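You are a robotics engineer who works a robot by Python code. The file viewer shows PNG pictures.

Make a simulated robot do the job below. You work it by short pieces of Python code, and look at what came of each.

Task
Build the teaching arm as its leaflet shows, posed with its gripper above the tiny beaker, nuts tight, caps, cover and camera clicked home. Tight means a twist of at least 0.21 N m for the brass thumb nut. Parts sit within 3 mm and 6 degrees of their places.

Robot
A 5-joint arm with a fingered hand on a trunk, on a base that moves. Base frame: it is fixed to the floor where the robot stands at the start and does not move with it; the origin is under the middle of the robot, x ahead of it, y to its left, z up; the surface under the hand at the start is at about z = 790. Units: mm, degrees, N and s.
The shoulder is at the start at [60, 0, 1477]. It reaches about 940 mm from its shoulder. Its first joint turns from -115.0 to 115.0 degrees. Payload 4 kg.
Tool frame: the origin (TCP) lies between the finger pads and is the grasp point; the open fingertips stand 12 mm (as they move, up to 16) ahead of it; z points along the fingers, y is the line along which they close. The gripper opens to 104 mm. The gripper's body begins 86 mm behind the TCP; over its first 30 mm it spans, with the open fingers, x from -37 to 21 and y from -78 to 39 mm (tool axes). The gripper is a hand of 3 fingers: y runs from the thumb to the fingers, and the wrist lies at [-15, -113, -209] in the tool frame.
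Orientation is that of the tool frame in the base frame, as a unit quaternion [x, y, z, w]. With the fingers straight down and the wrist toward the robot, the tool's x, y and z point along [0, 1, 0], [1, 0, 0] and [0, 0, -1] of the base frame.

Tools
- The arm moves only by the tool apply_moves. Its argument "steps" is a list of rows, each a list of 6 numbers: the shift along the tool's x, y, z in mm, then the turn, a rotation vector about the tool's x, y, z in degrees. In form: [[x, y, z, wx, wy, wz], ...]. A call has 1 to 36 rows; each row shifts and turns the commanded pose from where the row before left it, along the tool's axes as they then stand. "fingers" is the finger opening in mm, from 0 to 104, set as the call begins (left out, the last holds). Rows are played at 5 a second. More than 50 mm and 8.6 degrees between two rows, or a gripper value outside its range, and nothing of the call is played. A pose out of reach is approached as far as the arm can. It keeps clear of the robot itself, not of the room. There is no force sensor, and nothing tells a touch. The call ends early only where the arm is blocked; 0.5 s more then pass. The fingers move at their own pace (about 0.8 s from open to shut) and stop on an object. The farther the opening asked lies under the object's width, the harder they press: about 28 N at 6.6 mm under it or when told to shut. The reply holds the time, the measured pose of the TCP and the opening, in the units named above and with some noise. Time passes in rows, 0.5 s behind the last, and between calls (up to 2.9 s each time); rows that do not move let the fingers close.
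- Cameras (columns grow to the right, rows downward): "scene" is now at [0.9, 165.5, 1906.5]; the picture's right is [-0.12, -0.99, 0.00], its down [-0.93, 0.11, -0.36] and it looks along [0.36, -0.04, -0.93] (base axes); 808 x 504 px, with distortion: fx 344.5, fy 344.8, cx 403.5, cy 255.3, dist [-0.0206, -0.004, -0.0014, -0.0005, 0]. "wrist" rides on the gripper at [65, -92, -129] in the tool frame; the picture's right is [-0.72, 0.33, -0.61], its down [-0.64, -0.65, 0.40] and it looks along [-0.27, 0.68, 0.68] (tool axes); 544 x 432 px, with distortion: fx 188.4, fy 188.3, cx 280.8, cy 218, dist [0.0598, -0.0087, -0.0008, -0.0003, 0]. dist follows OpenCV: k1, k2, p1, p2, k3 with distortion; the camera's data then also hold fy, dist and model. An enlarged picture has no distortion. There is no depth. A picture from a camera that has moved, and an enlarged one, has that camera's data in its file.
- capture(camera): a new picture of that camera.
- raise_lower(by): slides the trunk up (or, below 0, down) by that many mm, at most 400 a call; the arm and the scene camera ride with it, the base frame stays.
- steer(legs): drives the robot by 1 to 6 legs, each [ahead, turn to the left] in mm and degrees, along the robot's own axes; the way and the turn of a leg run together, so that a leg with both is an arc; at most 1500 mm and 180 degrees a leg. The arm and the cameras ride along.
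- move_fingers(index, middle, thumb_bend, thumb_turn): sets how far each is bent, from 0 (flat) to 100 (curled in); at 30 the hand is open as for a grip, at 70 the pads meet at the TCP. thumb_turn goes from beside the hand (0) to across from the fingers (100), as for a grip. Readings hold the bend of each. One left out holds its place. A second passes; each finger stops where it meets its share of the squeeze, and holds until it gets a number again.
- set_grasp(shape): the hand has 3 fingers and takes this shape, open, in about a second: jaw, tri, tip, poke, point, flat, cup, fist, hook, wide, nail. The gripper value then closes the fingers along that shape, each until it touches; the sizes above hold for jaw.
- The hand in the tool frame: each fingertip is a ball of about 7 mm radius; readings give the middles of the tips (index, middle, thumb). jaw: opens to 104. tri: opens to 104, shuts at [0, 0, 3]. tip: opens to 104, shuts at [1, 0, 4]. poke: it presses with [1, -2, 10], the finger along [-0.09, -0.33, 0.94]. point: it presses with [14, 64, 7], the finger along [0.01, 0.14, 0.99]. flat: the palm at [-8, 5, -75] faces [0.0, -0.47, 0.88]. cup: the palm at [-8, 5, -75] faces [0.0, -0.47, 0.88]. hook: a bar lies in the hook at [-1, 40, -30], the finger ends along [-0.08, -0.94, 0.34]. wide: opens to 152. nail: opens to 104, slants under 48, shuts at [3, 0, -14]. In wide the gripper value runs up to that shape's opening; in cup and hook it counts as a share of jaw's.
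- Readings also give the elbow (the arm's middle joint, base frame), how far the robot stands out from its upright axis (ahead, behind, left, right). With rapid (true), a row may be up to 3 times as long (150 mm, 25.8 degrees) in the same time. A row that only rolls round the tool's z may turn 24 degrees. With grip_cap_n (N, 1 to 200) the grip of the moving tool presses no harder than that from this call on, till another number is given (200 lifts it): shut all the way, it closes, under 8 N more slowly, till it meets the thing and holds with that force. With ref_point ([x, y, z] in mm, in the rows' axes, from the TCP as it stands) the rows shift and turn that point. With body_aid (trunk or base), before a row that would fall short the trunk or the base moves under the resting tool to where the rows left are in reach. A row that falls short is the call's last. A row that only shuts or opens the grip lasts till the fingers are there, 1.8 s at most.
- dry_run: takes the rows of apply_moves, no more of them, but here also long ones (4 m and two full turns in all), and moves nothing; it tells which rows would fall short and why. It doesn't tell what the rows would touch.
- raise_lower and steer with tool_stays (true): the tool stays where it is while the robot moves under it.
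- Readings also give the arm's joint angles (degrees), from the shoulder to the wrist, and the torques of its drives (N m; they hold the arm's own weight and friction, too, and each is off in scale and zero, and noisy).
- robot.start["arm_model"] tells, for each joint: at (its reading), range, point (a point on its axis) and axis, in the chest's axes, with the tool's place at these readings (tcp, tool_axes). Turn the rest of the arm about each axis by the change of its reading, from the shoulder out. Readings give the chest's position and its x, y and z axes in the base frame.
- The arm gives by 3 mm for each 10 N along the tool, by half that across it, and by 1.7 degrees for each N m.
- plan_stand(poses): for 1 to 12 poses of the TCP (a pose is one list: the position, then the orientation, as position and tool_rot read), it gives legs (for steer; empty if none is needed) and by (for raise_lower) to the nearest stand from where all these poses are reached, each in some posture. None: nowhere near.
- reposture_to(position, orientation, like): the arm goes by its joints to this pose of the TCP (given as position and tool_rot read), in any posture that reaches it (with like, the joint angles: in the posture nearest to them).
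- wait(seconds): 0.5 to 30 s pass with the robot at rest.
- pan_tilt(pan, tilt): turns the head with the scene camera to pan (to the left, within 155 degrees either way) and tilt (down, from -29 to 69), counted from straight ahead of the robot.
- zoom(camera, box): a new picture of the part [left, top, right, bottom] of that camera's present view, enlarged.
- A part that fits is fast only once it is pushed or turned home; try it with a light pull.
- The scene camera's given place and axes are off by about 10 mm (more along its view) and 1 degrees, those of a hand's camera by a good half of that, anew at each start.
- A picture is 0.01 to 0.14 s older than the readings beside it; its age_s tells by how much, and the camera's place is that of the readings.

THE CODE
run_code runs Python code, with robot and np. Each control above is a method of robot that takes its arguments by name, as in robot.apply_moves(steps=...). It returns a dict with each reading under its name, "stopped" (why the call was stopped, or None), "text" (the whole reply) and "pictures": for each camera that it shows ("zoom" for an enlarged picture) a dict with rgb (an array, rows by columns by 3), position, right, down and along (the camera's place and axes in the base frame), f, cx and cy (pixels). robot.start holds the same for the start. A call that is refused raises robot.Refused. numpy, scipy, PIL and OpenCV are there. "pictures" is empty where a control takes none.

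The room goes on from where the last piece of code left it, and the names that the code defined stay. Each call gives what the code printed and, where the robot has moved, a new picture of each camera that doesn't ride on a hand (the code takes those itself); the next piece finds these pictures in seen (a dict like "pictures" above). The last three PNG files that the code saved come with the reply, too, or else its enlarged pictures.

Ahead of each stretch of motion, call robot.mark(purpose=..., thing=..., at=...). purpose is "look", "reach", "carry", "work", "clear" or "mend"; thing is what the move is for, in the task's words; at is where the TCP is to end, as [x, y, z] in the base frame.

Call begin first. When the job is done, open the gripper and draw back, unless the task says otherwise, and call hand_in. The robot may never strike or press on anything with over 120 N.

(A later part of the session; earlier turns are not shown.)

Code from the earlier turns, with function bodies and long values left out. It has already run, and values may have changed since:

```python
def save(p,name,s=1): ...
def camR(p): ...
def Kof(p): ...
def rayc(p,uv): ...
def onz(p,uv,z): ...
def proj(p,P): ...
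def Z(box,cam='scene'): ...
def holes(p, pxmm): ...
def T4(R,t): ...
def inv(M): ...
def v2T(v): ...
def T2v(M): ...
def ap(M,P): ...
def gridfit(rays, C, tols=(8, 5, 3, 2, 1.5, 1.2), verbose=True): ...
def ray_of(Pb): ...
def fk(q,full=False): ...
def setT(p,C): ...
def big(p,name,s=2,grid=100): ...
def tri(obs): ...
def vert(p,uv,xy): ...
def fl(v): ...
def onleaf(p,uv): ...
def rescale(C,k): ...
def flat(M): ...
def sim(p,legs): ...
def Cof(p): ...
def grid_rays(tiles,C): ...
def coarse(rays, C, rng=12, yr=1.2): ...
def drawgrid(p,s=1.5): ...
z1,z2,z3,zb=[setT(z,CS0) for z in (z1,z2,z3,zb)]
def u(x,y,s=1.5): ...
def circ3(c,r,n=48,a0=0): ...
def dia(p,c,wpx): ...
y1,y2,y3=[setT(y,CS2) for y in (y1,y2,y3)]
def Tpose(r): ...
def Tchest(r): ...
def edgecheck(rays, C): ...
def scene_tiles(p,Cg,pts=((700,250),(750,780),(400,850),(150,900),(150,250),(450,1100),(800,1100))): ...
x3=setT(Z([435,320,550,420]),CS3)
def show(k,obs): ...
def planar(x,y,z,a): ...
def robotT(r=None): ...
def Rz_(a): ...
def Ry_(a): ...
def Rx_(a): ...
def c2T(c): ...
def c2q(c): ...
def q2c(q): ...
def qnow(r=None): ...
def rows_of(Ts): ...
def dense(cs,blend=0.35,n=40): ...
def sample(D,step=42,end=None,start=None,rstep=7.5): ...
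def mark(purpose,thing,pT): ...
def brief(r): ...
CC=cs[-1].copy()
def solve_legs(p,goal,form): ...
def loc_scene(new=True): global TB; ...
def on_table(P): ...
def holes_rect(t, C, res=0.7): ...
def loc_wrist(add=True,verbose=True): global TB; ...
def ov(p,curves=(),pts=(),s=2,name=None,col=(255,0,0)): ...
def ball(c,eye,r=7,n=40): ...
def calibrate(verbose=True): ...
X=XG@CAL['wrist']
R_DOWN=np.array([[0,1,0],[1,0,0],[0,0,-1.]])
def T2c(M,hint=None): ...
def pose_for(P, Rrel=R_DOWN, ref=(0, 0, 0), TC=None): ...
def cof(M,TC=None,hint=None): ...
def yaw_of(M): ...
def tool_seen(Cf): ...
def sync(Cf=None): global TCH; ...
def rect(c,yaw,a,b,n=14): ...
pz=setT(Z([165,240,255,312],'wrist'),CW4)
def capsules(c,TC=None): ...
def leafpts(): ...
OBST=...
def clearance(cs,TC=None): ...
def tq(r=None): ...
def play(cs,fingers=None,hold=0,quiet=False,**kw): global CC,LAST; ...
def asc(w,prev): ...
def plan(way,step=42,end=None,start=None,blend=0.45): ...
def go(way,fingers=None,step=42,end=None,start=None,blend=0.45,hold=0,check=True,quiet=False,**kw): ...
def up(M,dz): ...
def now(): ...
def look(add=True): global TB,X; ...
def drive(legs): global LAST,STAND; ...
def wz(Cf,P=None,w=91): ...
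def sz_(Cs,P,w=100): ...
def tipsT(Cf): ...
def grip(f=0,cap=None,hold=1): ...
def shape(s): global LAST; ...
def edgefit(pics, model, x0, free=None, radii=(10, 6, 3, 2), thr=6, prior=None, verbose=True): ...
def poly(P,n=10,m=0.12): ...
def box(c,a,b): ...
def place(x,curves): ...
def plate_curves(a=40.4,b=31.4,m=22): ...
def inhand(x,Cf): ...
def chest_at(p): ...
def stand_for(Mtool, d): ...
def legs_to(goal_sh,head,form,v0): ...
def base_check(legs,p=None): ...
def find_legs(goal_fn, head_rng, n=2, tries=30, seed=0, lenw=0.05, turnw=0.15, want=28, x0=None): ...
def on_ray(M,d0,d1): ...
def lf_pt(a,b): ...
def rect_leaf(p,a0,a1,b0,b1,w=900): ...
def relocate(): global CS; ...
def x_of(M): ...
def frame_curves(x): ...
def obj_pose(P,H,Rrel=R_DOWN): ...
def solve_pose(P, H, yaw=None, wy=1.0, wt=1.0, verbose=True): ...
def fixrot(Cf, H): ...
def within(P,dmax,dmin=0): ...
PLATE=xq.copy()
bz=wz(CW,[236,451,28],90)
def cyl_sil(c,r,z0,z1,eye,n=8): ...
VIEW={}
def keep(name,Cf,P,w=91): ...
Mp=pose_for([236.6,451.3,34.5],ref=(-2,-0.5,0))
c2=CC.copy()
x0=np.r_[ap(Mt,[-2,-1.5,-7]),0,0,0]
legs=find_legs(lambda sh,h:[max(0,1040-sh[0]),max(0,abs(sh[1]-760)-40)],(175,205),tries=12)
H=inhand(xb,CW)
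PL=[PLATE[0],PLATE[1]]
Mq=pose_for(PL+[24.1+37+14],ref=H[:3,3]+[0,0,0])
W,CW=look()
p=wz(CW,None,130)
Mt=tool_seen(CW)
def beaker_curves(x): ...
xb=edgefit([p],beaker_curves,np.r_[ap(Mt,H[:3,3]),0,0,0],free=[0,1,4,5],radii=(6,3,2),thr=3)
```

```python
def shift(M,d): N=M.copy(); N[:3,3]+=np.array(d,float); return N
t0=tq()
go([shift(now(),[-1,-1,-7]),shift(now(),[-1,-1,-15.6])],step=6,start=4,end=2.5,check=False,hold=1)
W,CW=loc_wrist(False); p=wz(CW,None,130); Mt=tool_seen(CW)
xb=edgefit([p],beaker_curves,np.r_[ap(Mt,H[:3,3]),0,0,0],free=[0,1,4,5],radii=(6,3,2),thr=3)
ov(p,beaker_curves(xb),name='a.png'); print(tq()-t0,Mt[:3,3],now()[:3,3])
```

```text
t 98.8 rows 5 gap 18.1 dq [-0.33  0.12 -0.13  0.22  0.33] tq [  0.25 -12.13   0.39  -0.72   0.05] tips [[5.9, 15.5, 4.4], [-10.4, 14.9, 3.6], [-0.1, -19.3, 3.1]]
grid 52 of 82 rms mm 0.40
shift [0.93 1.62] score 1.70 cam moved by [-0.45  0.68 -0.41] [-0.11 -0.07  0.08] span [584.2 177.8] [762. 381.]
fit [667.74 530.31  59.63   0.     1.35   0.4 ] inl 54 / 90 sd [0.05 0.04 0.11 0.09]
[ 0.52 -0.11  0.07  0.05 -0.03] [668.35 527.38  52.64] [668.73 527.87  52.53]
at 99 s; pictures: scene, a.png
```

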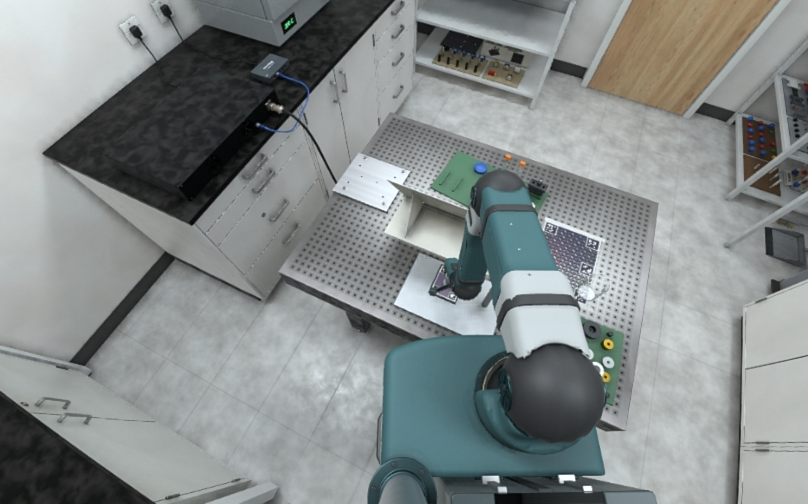

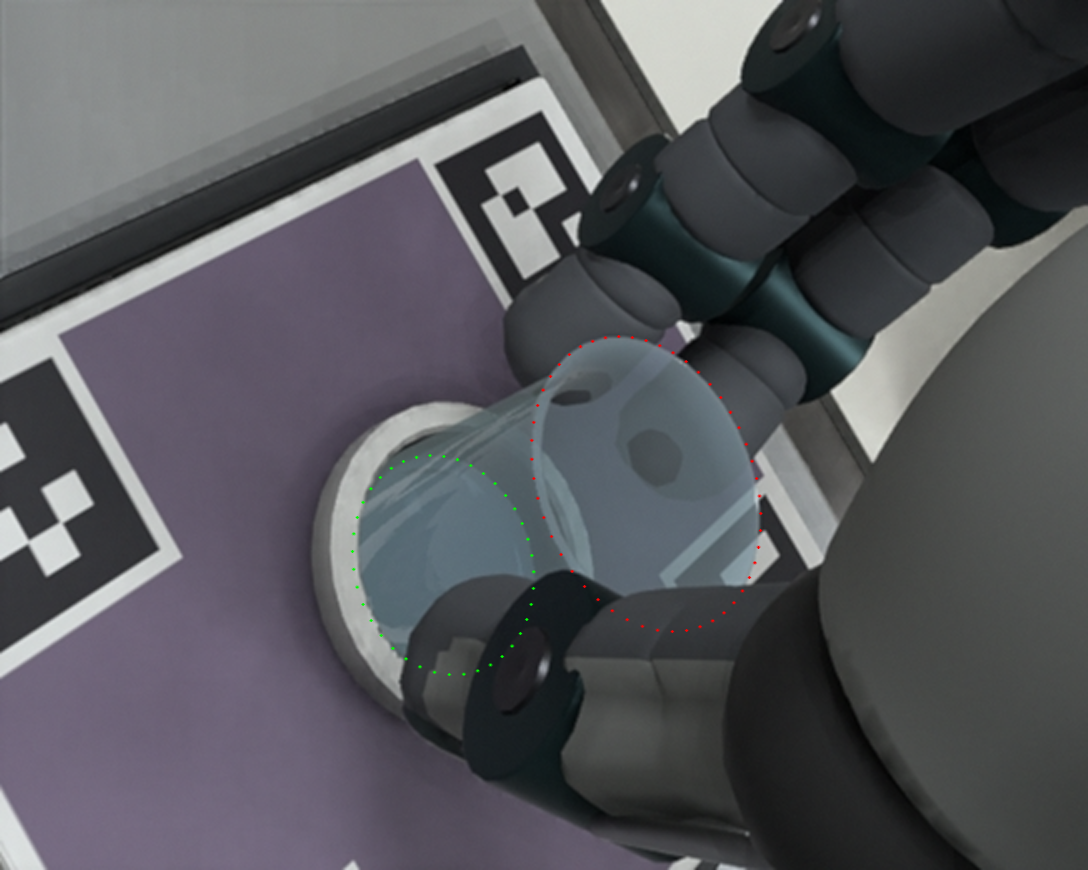

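```python
mark('clear','tiny beaker',[668,530,120])
grip(44,hold=1)
go([up(now(),60)],step=25,start=8,end=15,check=False)
W,CW=look(False); p=wz(CW,PL+[40],110)
xb=edgefit([p],lambda x:[circ3(x[:3],14.2,50)],PL+[60],free=[0,1],radii=(8,4,2),thr=3); ov(p,[circ3(xb[:3],14.2)],name='a.png')
keep('post',CW,[686.2,670.3,150],200)
mark('reach','black spacer',[621,1018.6,19])
def lean(phi,gam=0): return R_DOWN@Ry_(phi)@Rx_(gam) if gam==0 else Ry_(gam)@R_DOWN@Ry_(phi)
print(lean(30)@[0,0,-1],lean(30)@[1,0,0], lean(0,5)@[0,1,0])
OBST['beaker']=circ3(PL+[60],15,8)
Mp=pose_for([620.9,1018.6,16.5],lean(30),ref=(0,0,3)); print(cof(Mp),c2q(cof(Mp)),yaw_of(Mp),clearance([cof(Mp)]))
```

```text
t 100.0 rows 1 gap 42.2 dq [-0.33  0.02 -0.03  0.22  0.33] tq [ -0.22 -12.     0.02  -0.69   0.04] tips [[7.5, 29.0, 5.1], [-10.3, 28.8, 4.4], [-0.2, -30.6, 2.7]]
t 101.3 rows 4 gap 42.1 dq [-0.23  0.07 -0.    0.14  0.33] tq [ -0.2  -12.25   0.19  -0.62   0.09] tips [[7.5, 29.0, 5.1], [-10.3, 28.8, 4.4], [-0.2, -30.6, 2.7]]
grid 124 of 156 rms mm 0.25
shift [0.53 2.56] score 1.67 cam moved by [ 0.43  1.95 -0.2 ] [-0.   -0.05 -0.12] span [406.4 101.6] [762.  787.4]
sync shift [ 2.42 -0.63  0.3 ] rot [-0.02 -0.17  0.06]
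fit [669.68 530.56  60.  ] inl 43 / 50 sd [0.03 0.03]
[ 0.   -0.5   0.87] [0.   0.87 0.5 ] [ 1.    0.   -0.09]
[ -64.12  358.87 -494.16  133.76   43.81] [ 64.12 108.05  70.27 -44.56  43.81] 107.13587571457457 {'bigbeaker': (104, 'palm'), 'tube': (4, 'wrist')}
at 101 s; pictures: scene, a.png
```

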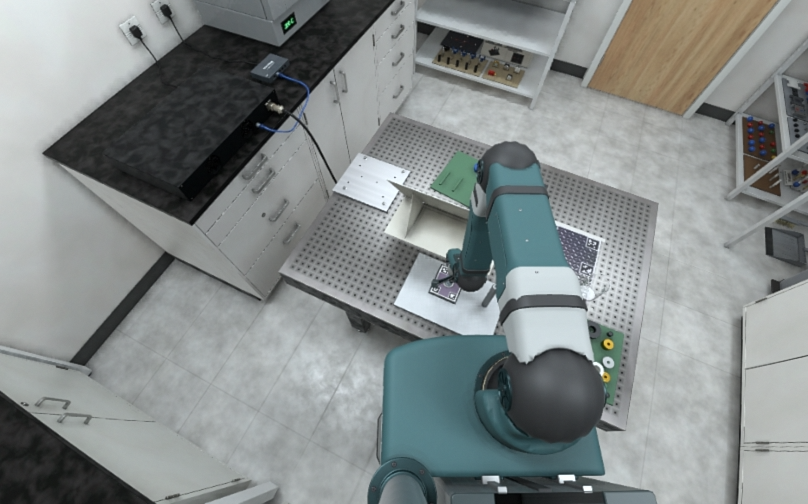

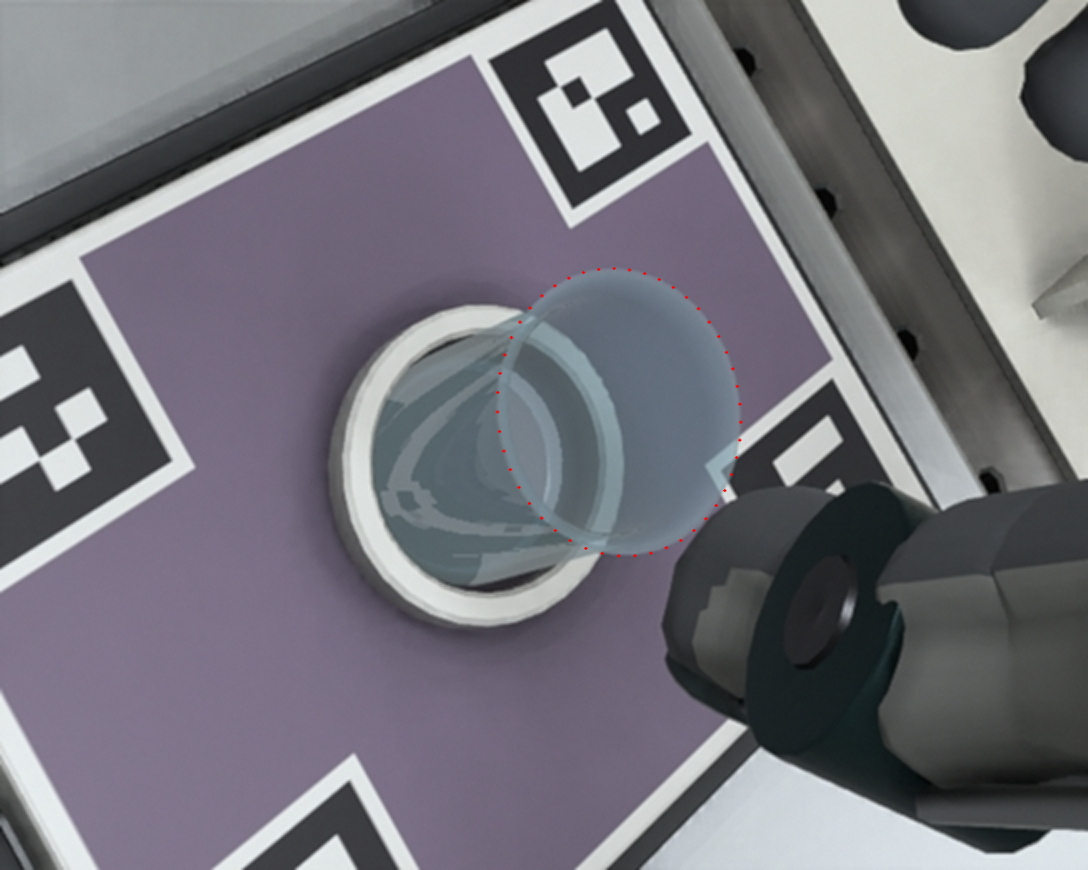

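```python
for phi in (20,24,26,28,30):
    Mp=pose_for([620.9,1018.6,16.5],lean(phi),ref=(0,0,3)); Mq=pose_for([686.2,670.3,23],lean(phi),ref=(0,0,3))
    print(phi,clearance([cof(Mp)]),clearance([cof(Mq)]),yaw_of(Mp),yaw_of(Mq),c2q(cof(Mq)))
CS=loc_scene()[1]; s=sz_(CS,now()[:3,3]+[50,30,110],130); Mt=tool_seen(CW)
cv=[]
for n,a,b,r in capsules(CC)[2:]:
    cv+=[ball(a,CS[:3,3],r,60),ball(b,CS[:3,3],r,60)]
ov(s,cv,s=1.5,name='a.png')
```

```text
20 {'bigbeaker': (89, 'palm'), 'tube': (20, 'wrist')} {'post': (-2, 'palm')} 116.78112304413386 158.05664403310456 [ 22.35 105.35  96.13 -62.85  31.16]
24 {'bigbeaker': (95, 'palm'), 'tube': (14, 'wrist')} {'post': (4, 'palm')} 112.60504153495873 153.7799004533916 [ 22.68 106.8   95.54 -65.48  36.49]
26 {'bigbeaker': (98, 'palm'), 'tube': (10, 'wrist')} {'post': (6, 'palm')} 110.67733742009838 151.80935247357954 [ 22.82 107.6   95.16 -66.88  39.02]
28 {'bigbeaker': (101, 'palm'), 'tube': (7, 'wrist')} {'post': (8, 'palm')} 108.85501848770761 149.9488189113203 [ 22.95 108.44  94.72 -68.31  41.46]
30 {'bigbeaker': (104, 'palm'), 'tube': (4, 'wrist')} {'post': (11, 'palm')} 107.13587571457457 148.19579588642023 [ 23.06 109.32  94.21 -69.77  43.81]
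grid 870 of 1568 rms mm 0.21
shift [-0.16  0.8 ] score 1.19 {'near': (51, 0), 'far': (15, 0), 'right': (25, 0), 'left': (31, 0)}
at 101 s; pictures: a.png
```

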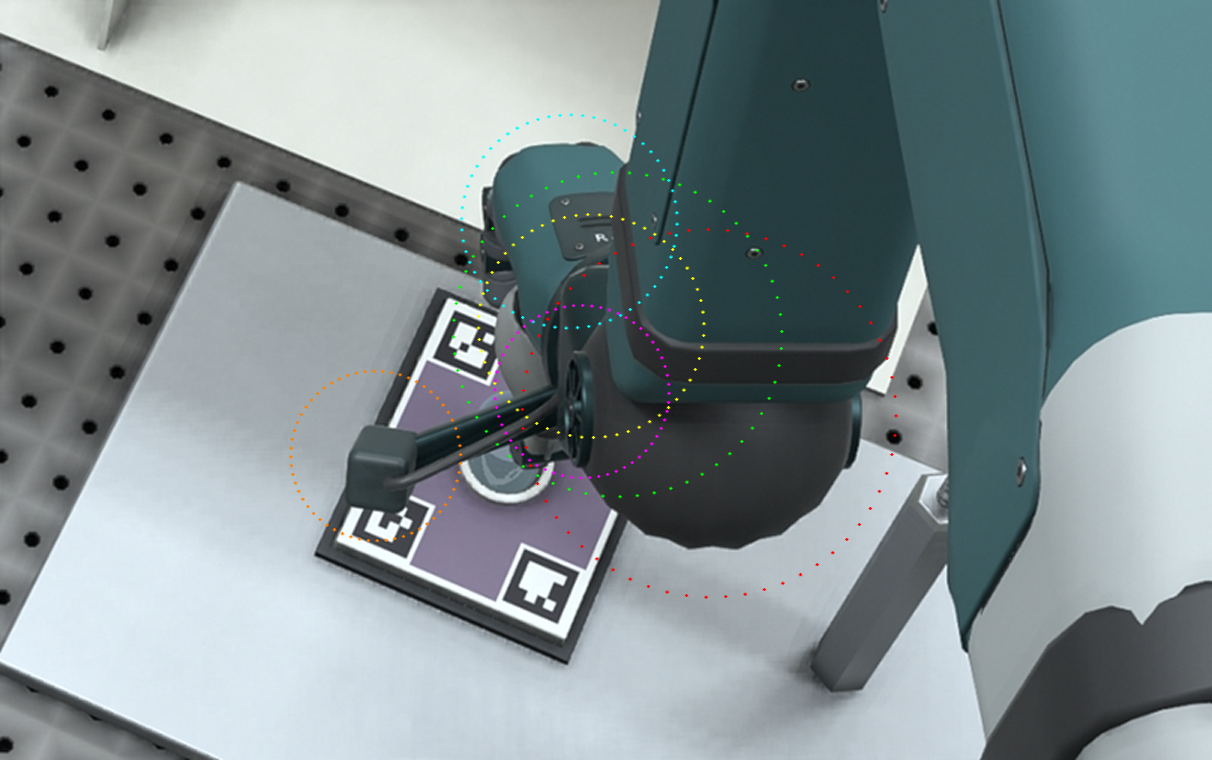

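```python
_caps=capsules
def capsules(c,TC=None): return [(n,a,b,{'wrist':42,'fore':50,'cam':20}.get(n,r)) for n,a,b,r in _caps(c,TC)]
shape('tip')
Mp=pose_for([620.9,1018.6,16.5],lean(30),ref=(0,0,3))
c1=cof(up(now(),150)); c2=cof(up(Mp,230)); c2[3:]=(c2[3:]+c1[3:])/2
go([c1,c2,up(Mp,110),up(Mp,35)],fingers=68,end=6,hold=1)
W,CW=look(); save(W,'b.png',2)
def ring_curves(c,ro,ri,n=60): return [circ3(c,ro,n),circ3(c,ri,n*2//3)]
p=keep('spacer',CW,[620.9,1018.6,30],150)
xs=edgefit([p,x3,y1,z2],lambda x:ring_curves(x[:3],x[3],x[4]),[620.9,1018.6,24,28.8,12.4],radii=(4,3,2),thr=4)
ov(p,ring_curves(xs[:3],xs[3],xs[4])+[ball(c,CW[:3,3]) for c in tipsT(CW)],name='a.png')
```

```text
tip t 102.2 gap 91.2 tips [[0.6, 58.2, 2.1], [-8.9, -3.2, -45.5], [-0.1, -59.0, 1.9]]
clear {'leaflet': (55, 'palm'), 'post': (78, 'wrist'), 'bigbeaker': (104, 'palm'), 'tube': (29, 'wrist'), 'beaker': (93, 'palm')}
t 107.0 rows 22 gap 68.9 dq [-0.12  0.24 -0.13  0.04 -0.11] tq [  0.55 -12.58  -1.02  -1.     0.  ] tips [[-0.2, 41.0, 4.2], [-9.6, -3.9, -47.4], [0.2, -42.0, 3.1]]
grid 83 of 113 rms mm 0.22
shift [0.43 2.4 ] score 1.67 cam moved by [1.45 2.47 0.57] [-0.08  0.03  0.02] span [177.8 889. ] [ 584.2 1143. ]
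sync shift [ 0.91 -0.72 -1.38] rot [-0.   -0.25  0.23]
fit [ 621.05 1018.97   24.17   28.73   12.23] inl 360 / 400 sd [0.03 0.03 0.05 0.03 0.03]
at 107 s; pictures: scene, b.png, a.png
```

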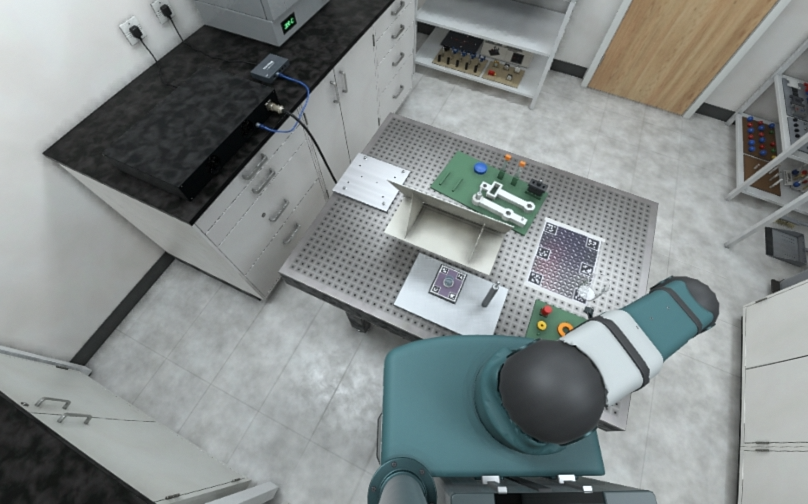

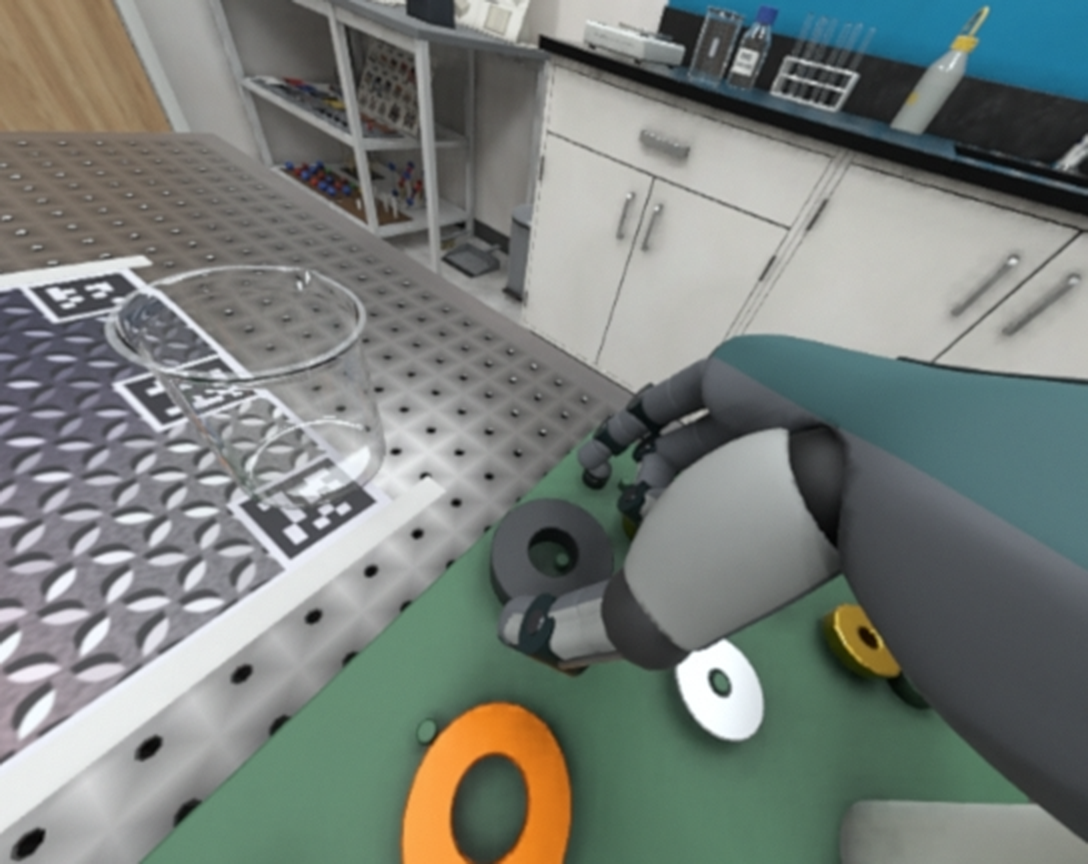

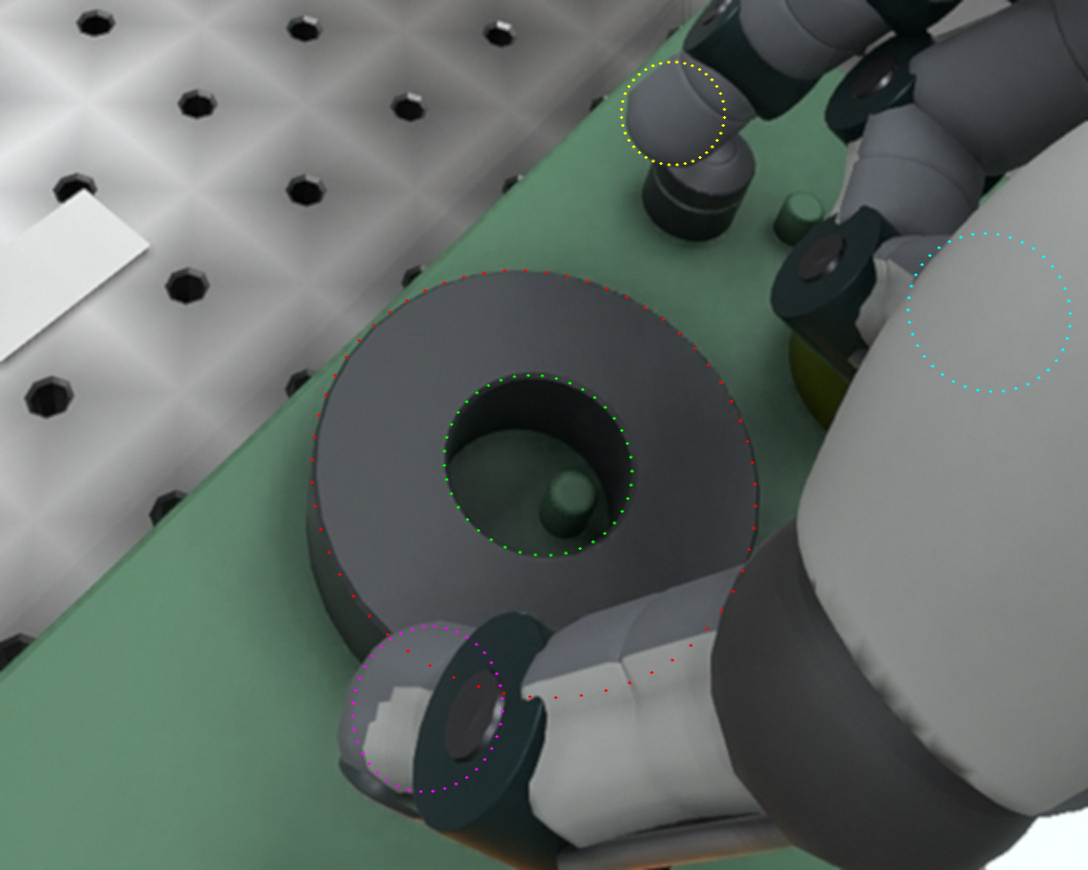

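```python
pt=setT(p,X); d=camR(pt)@rayc(pt,u(820,258,2))[0]; P=X[:3,3]+d*(-1-X[0,3])/d[0]; print('middle DIP',P, ap(up(Mp,0),P+[-8,0,0]),ap(Mp,P+[-16,0,0]))
CS=loc_scene()[1]; sp=sz_(CS,[686.2,670.3,170],50); VIEW['post'].append(sp)
def hexp(c,af,yaw): return [(c[0]+af/np.sqrt(3)*np.cos(np.radians(yaw+60*k)),c[1]+af/np.sqrt(3)*np.sin(np.radians(yaw+60*k)),c[2]) for k in range(6)]
ov(sp,poly(hexp([686.2,670.3,169],20,0),6)+[circ3([686.2,670.3,202.5],4,20)],s=1.5,name='b.png')
Mp=pose_for([xs[0],xs[1],16.8],lean(30),ref=(0,-0.5,3.6))
t0=tq(); go([Mp],step=14,start=8,end=3,check=False,fingers=65); print(tq()-t0)
grip(0,10,hold=4)
W,CW=look(False); p=wz(CW,None,150); ov(p,ring_curves(xs[:3],xs[3],xs[4])+[ball(c,CW[:3,3]) for c in tipsT(CW)],name='a.png'); print(tipsT(CW))
```

```text
middle DIP [ -1.     0.92 -33.37] [ 645.45 1027.14   43.5 ] [ 652.08 1029.18   39.5 ]
grid 1016 of 2004 rms mm 0.21
shift [-0.26  0.51] score 1.07 {'near': (64, 0), 'far': (14, 0), 'right': (25, 0), 'left': (19, 0)}
t 108.0 rows 4 gap 64.4 dq [ 0.03 -0.01  0.26 -0.11 -0.21] tq [ -0.09 -12.68  -1.19  -0.96   0.02] tips [[-0.4, 40.2, 4.2], [-9.6, -3.9, -47.4], [0.1, -39.9, 2.7]]
[-0.64 -0.1  -0.17  0.04  0.02]
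t 110.1 rows 4 gap 49.7 dq [ 0.03 -0.11  0.36 -0.11 -0.21] tq [ -0.3  -12.19  -1.45  -0.85   0.06] tips [[0.4, 31.8, 3.6], [-8.7, -3.2, -57.8], [0.0, -34.2, 2.9]]
grid 58 of 92 rms mm 0.18
shift [-0.01  1.38] score 1.62 cam moved by [0.39 0.69 0.64] [-0.01 -0.05  0.03] span [ 279.4 1041.4] [ 635. 1143.]
sync shift [ 1.75 -0.19  0.39] rot [ 0.07 -0.33  0.24]
[[ 612.1  1050.15   18.64]
 [ 659.06 1028.14   67.51]
 [ 632.38  987.34   19.09]]
at 110 s; pictures: scene, b.png, a.png
```

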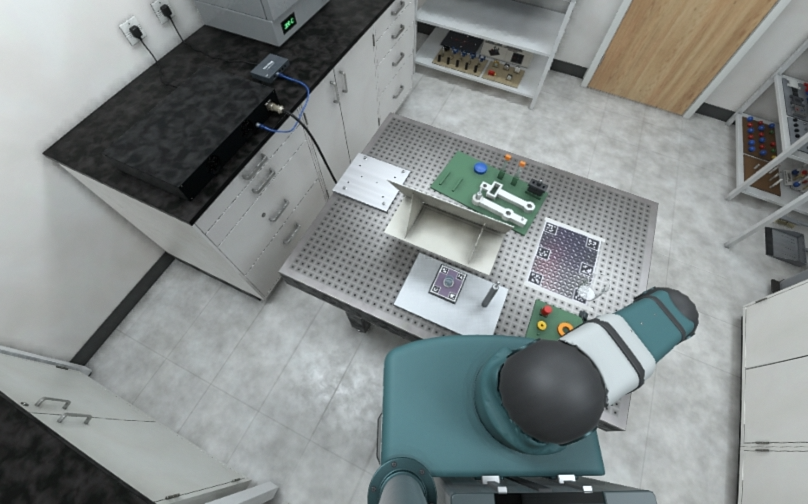

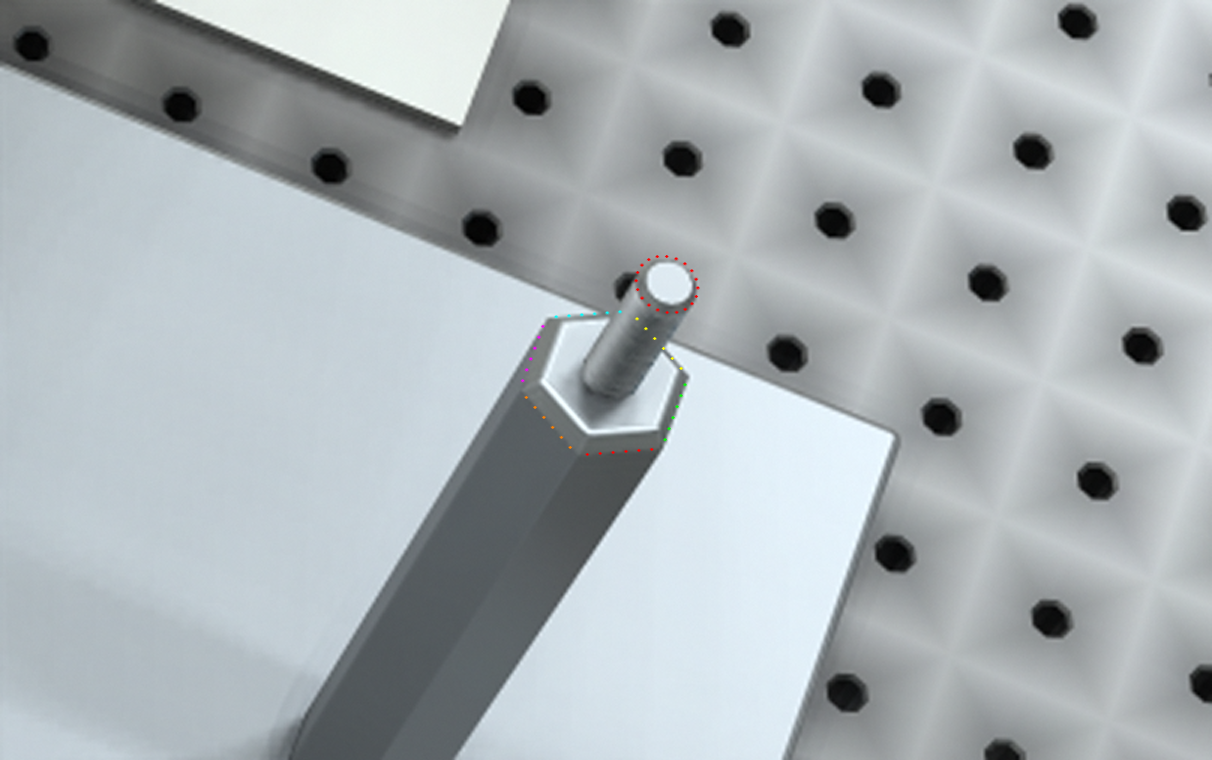

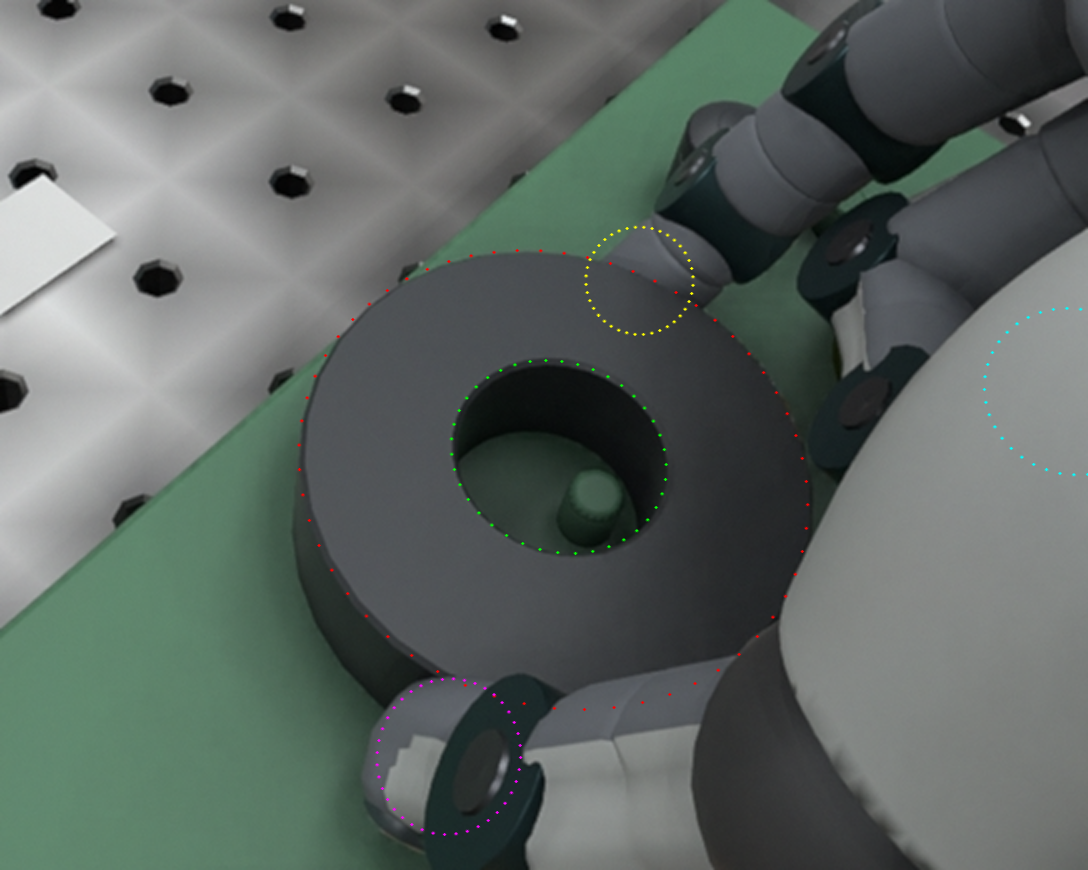

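```python
POST=np.array([686.25,670.4])
def disc_model(ro,ri,h=None,n=60):
    def m(x):
        cv=[circ3([0,0,0],ro,n),circ3([0,0,0],ri,n*2//3)]
        return place(x[:6],cv)
    return m
H=inhand(np.r_[xs[:3],0,0,0],CW)
mark('carry','black spacer',[686.2,670.4,24])
Mq=pose_for(np.r_[POST,203+16+8],lean(30),ref=H[:3,3])
go([up(now(),120),up(now(),235),up(Mq,25),Mq],start=8,end=5,hold=1)
W,CW=look(); p=wz(CW,None,150); Mt=tool_seen(CW)
x0=x_of(Mt@H); x0[3]=0; x0[4:]=0
dm=disc_model(28.73,12.23)
xh=edgefit([p],dm,x0,free=[0,1,2,4,5],radii=(10,6,3,2),thr=4); print(x0)
CS=loc_scene()[1]; s=sz_(CS,xh[:3],70)
ov(p,dm(xh)+[circ3(np.r_[POST,202.5],4,20)]+poly(hexp(np.r_[POST,169],20,0),6),name='a.png'); ov(s,dm(xh),s=1.5,name='b.png')
```

```text
clear {'post': (62, 'palm'), 'bigbeaker': (105, 'palm'), 'tube': (12, 'wrist')}
t 114.1 rows 18 gap 49.4 dq [-0.49  0.13 -0.01 -0.28  0.19] tq [  0.13 -10.69   2.47  -0.85   0.1 ] tips [[0.4, 31.8, 3.6], [-9.0, -1.9, -58.3], [0.0, -34.2, 2.9]]
grid 146 of 218 rms mm 0.34
shift [ 1.34 -0.11] score 1.46 cam moved by [ 1.3  -0.01 -0.1 ] [-0.05  0.01 -0.  ] span [ 76.2 330.2] [ 838.2 1092.2]
sync shift [ 0.26 -2.15  0.09] rot [-0.07  0.11  0.33]
fit [685.29 668.11 227.28   0.    -0.24  -1.51] inl 66 / 100 sd [0.12 0.06 0.2  0.24 0.22]
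[685.21 668.17 226.65   0.     0.     0.  ]
grid 728 of 1347 rms mm 0.20
shift [-0.4   0.56] score 1.10 {'near': (52, 0), 'far': (15, 0), 'right': (25, 0), 'left': (31, 0)}
at 114 s; pictures: scene, a.png, b.png
```

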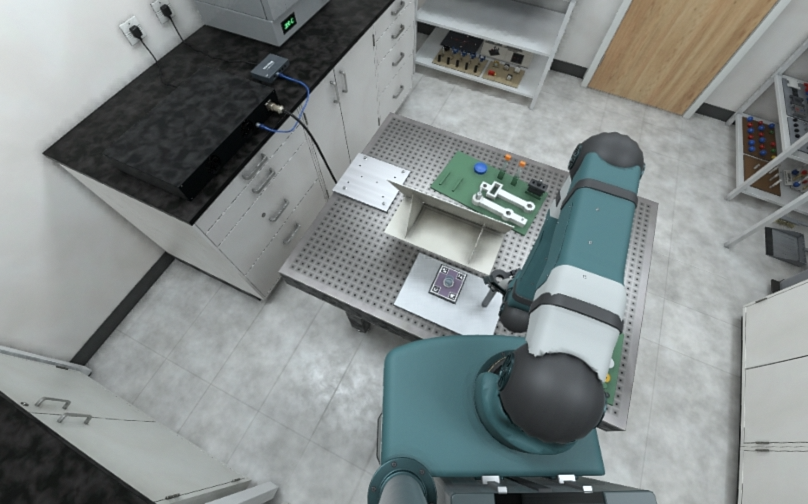

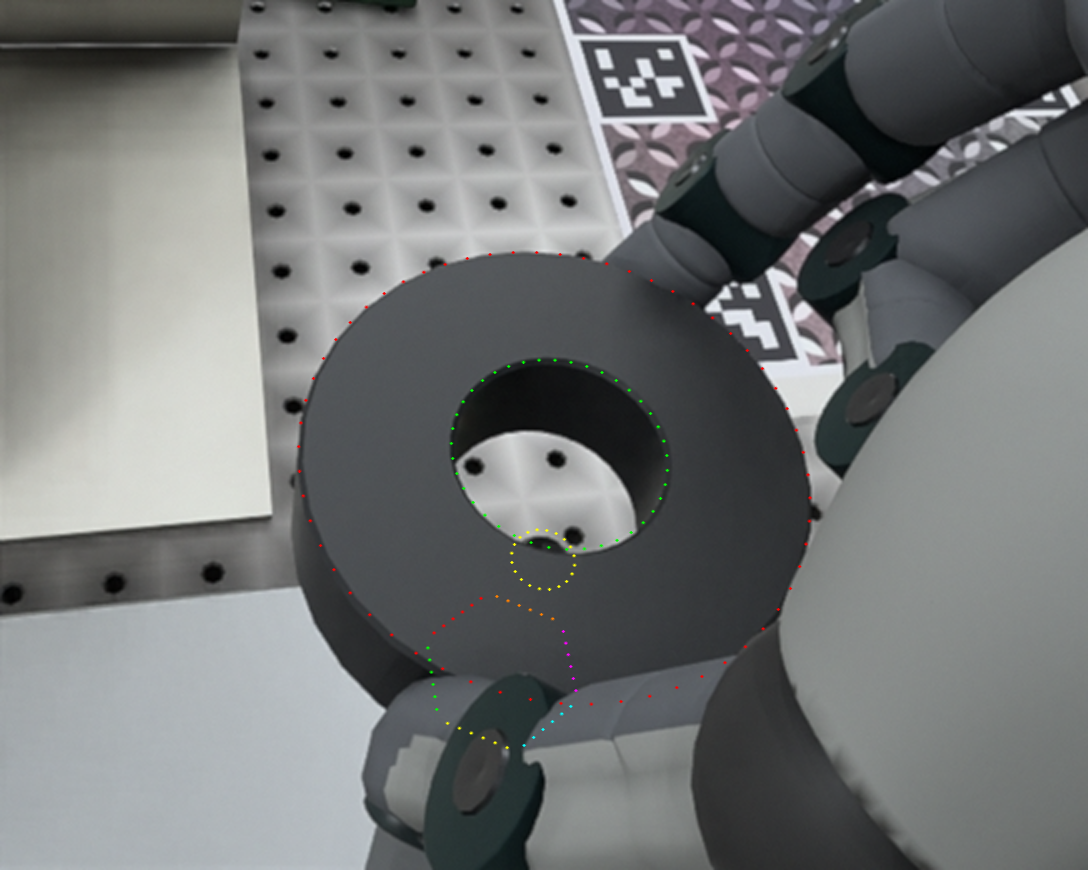

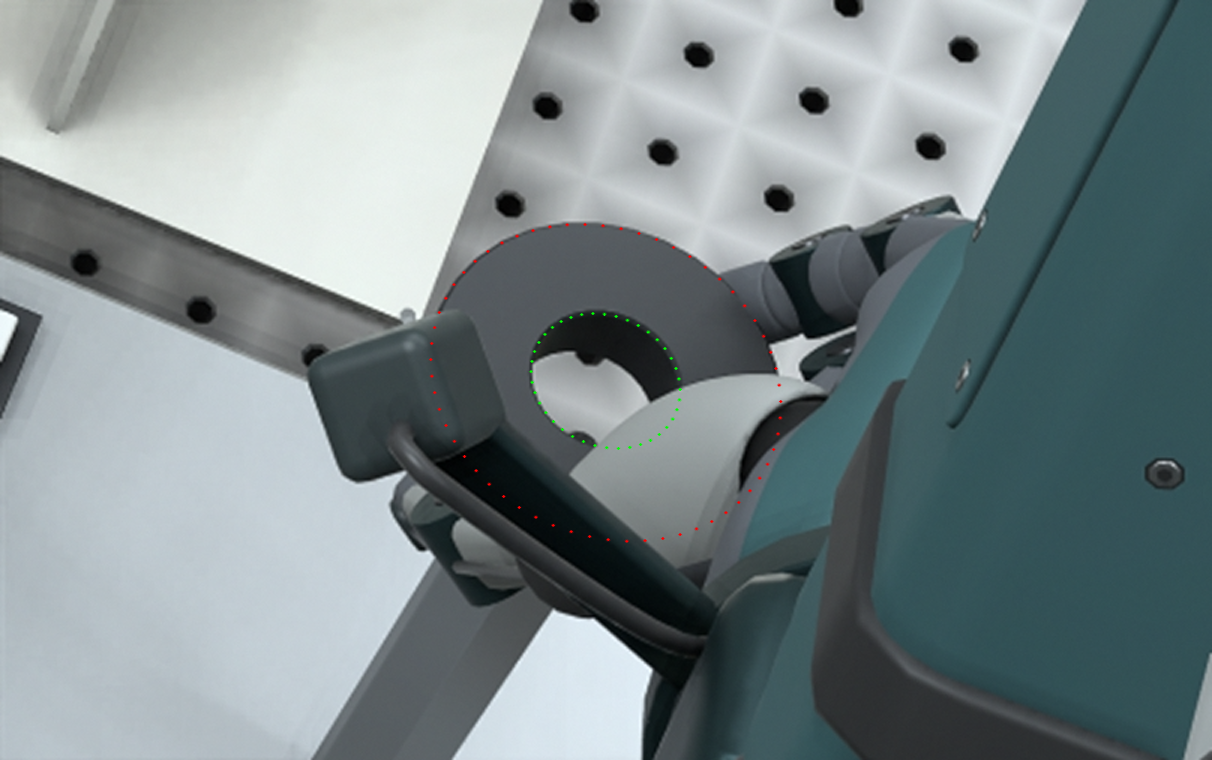

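```python
def measure(model,H,free=(0,1,2,4,5),w=150,radii=(8,5,3,2),thr=4,scene=False,name='a.png',extra=(),add=False,prior=None,yaw0=True):
    global CS,CW
    W,CW=look(add); Mt=tool_seen(CW); x0=x_of(Mt@H)
    p=wz(CW,x0[:3],w); pics=[p]
    if scene: CS=loc_scene()[1]; pics.append(sz_(CS,x0[:3],70))
    x=edgefit(pics,model,x0,free=list(free),radii=radii,thr=thr,prior=prior)
    mod=lambda q: model(x,q) if model.__code__.co_argcount>1 else model(x)
    ov(p,mod(p)+list(extra),name=name)
    if scene: ov(pics[1],mod(pics[1])+list(extra),s=1.5,name='b.png')
    return x,inhand(x,CW)
STUD=[circ3(np.r_[POST,202.7],3.2,20)]
H=inhand(xh,CW); d=np.r_[POST,190]-xh[:3]
go([shift(now(),[d[0],d[1],-10]),shift(now(),d)],step=14,start=6,end=4,check=False,hold=1)
xh,H=measure(dm,H,extra=STUD); print(tq())
```

```text
t 115.1 rows 5 gap 49.4 dq [-0.19  0.12  0.22 -0.41  0.09] tq [ -0.83 -10.26   2.09  -1.03   0.11] tips [[0.4, 31.8, 3.6], [-9.0, -1.9, -58.3], [0.0, -34.2, 2.9]]
grid 118 of 208 rms mm 0.31
shift [-3.14  0.3 ] score 1.19 cam moved by [-0.89 -0.48 -0.69] [ 0.01  0.16 -0.07] span [127.  355.6] [ 838.2 1092.2]
sync shift [ 1.11 -0.66  0.5 ] rot [0.05 0.11 0.17]
fit [686.76 669.55 190.48  -0.16  -0.08  -2.35] inl 69 / 100 sd [0.1  0.06 0.18 0.21 0.22]
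[ -0.83 -10.26   2.09  -1.03   0.11]
at 115 s; pictures: scene, a.png
```

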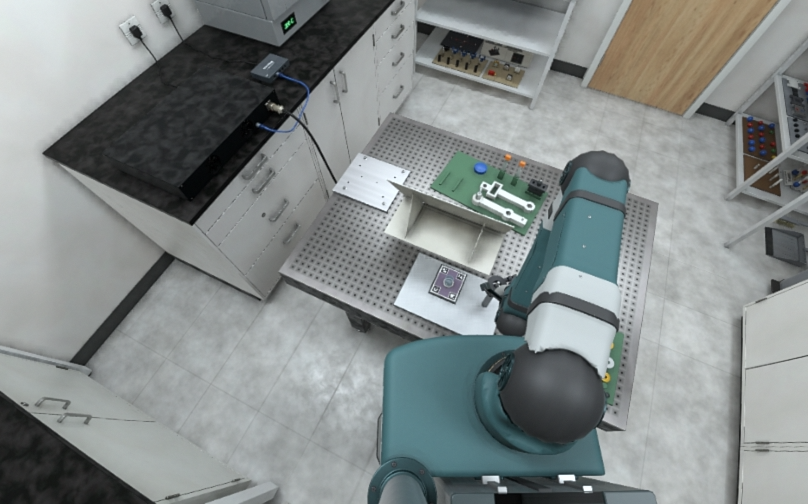

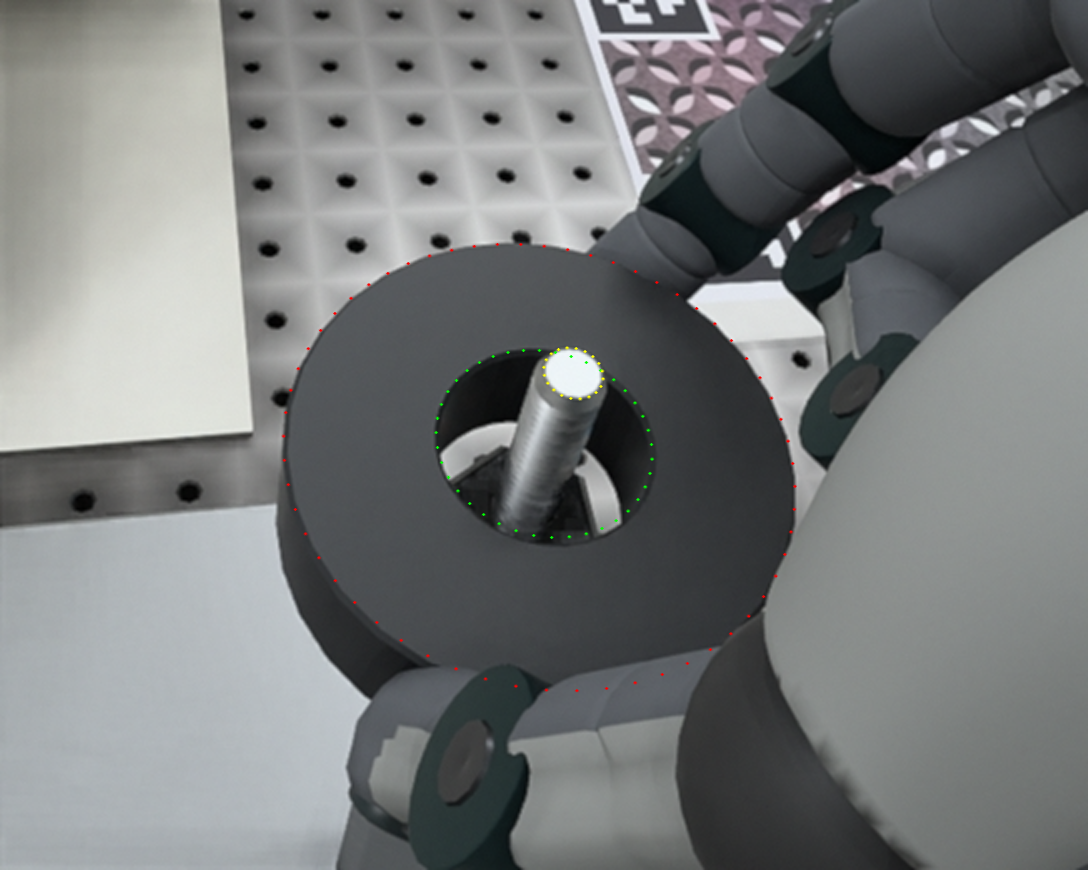

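```python
t0=tq()
go([shift(now(),[-0.9,0.9,-4]),shift(now(),[-0.8,0.9,-62])],step=12,start=3,end=8,check=False)
xh,H=measure(dm,H,extra=STUD,w=230,scene=True); print(tq()-t0)
```

```text
t 116.9 rows 7 gap 49.4 dq [-0.19  0.09  0.09 -0.25  0.09] tq [ -0.16 -10.98   2.13  -1.     0.05] tips [[0.4, 31.8, 3.6], [-9.0, -1.9, -58.3], [0.0, -34.2, 2.9]]
grid 67 of 135 rms mm 0.27
shift [-2.73  0.67] score 1.24 cam moved by [-0.62  0.35 -0.29] [ 0.01  0.19 -0.01] span [228.6 660.4] [ 838.2 1092.2]
sync shift [ 0.65 -0.76  0.03] rot [0.05 0.13 0.22]
grid 817 of 1469 rms mm 0.20
shift [-0.48  0.47] score 1.19 {'near': (58, 0), 'far': (15, 0), 'right': (25, 0), 'left': (31, 0)}
fit [685.65 669.82 127.46  -0.12   0.13   0.26] inl 101 / 200 sd [0.13 0.06 0.24 0.37 0.25]
[ 0.67 -0.72  0.04  0.03 -0.06]
at 117 s; pictures: scene, a.png, b.png
```

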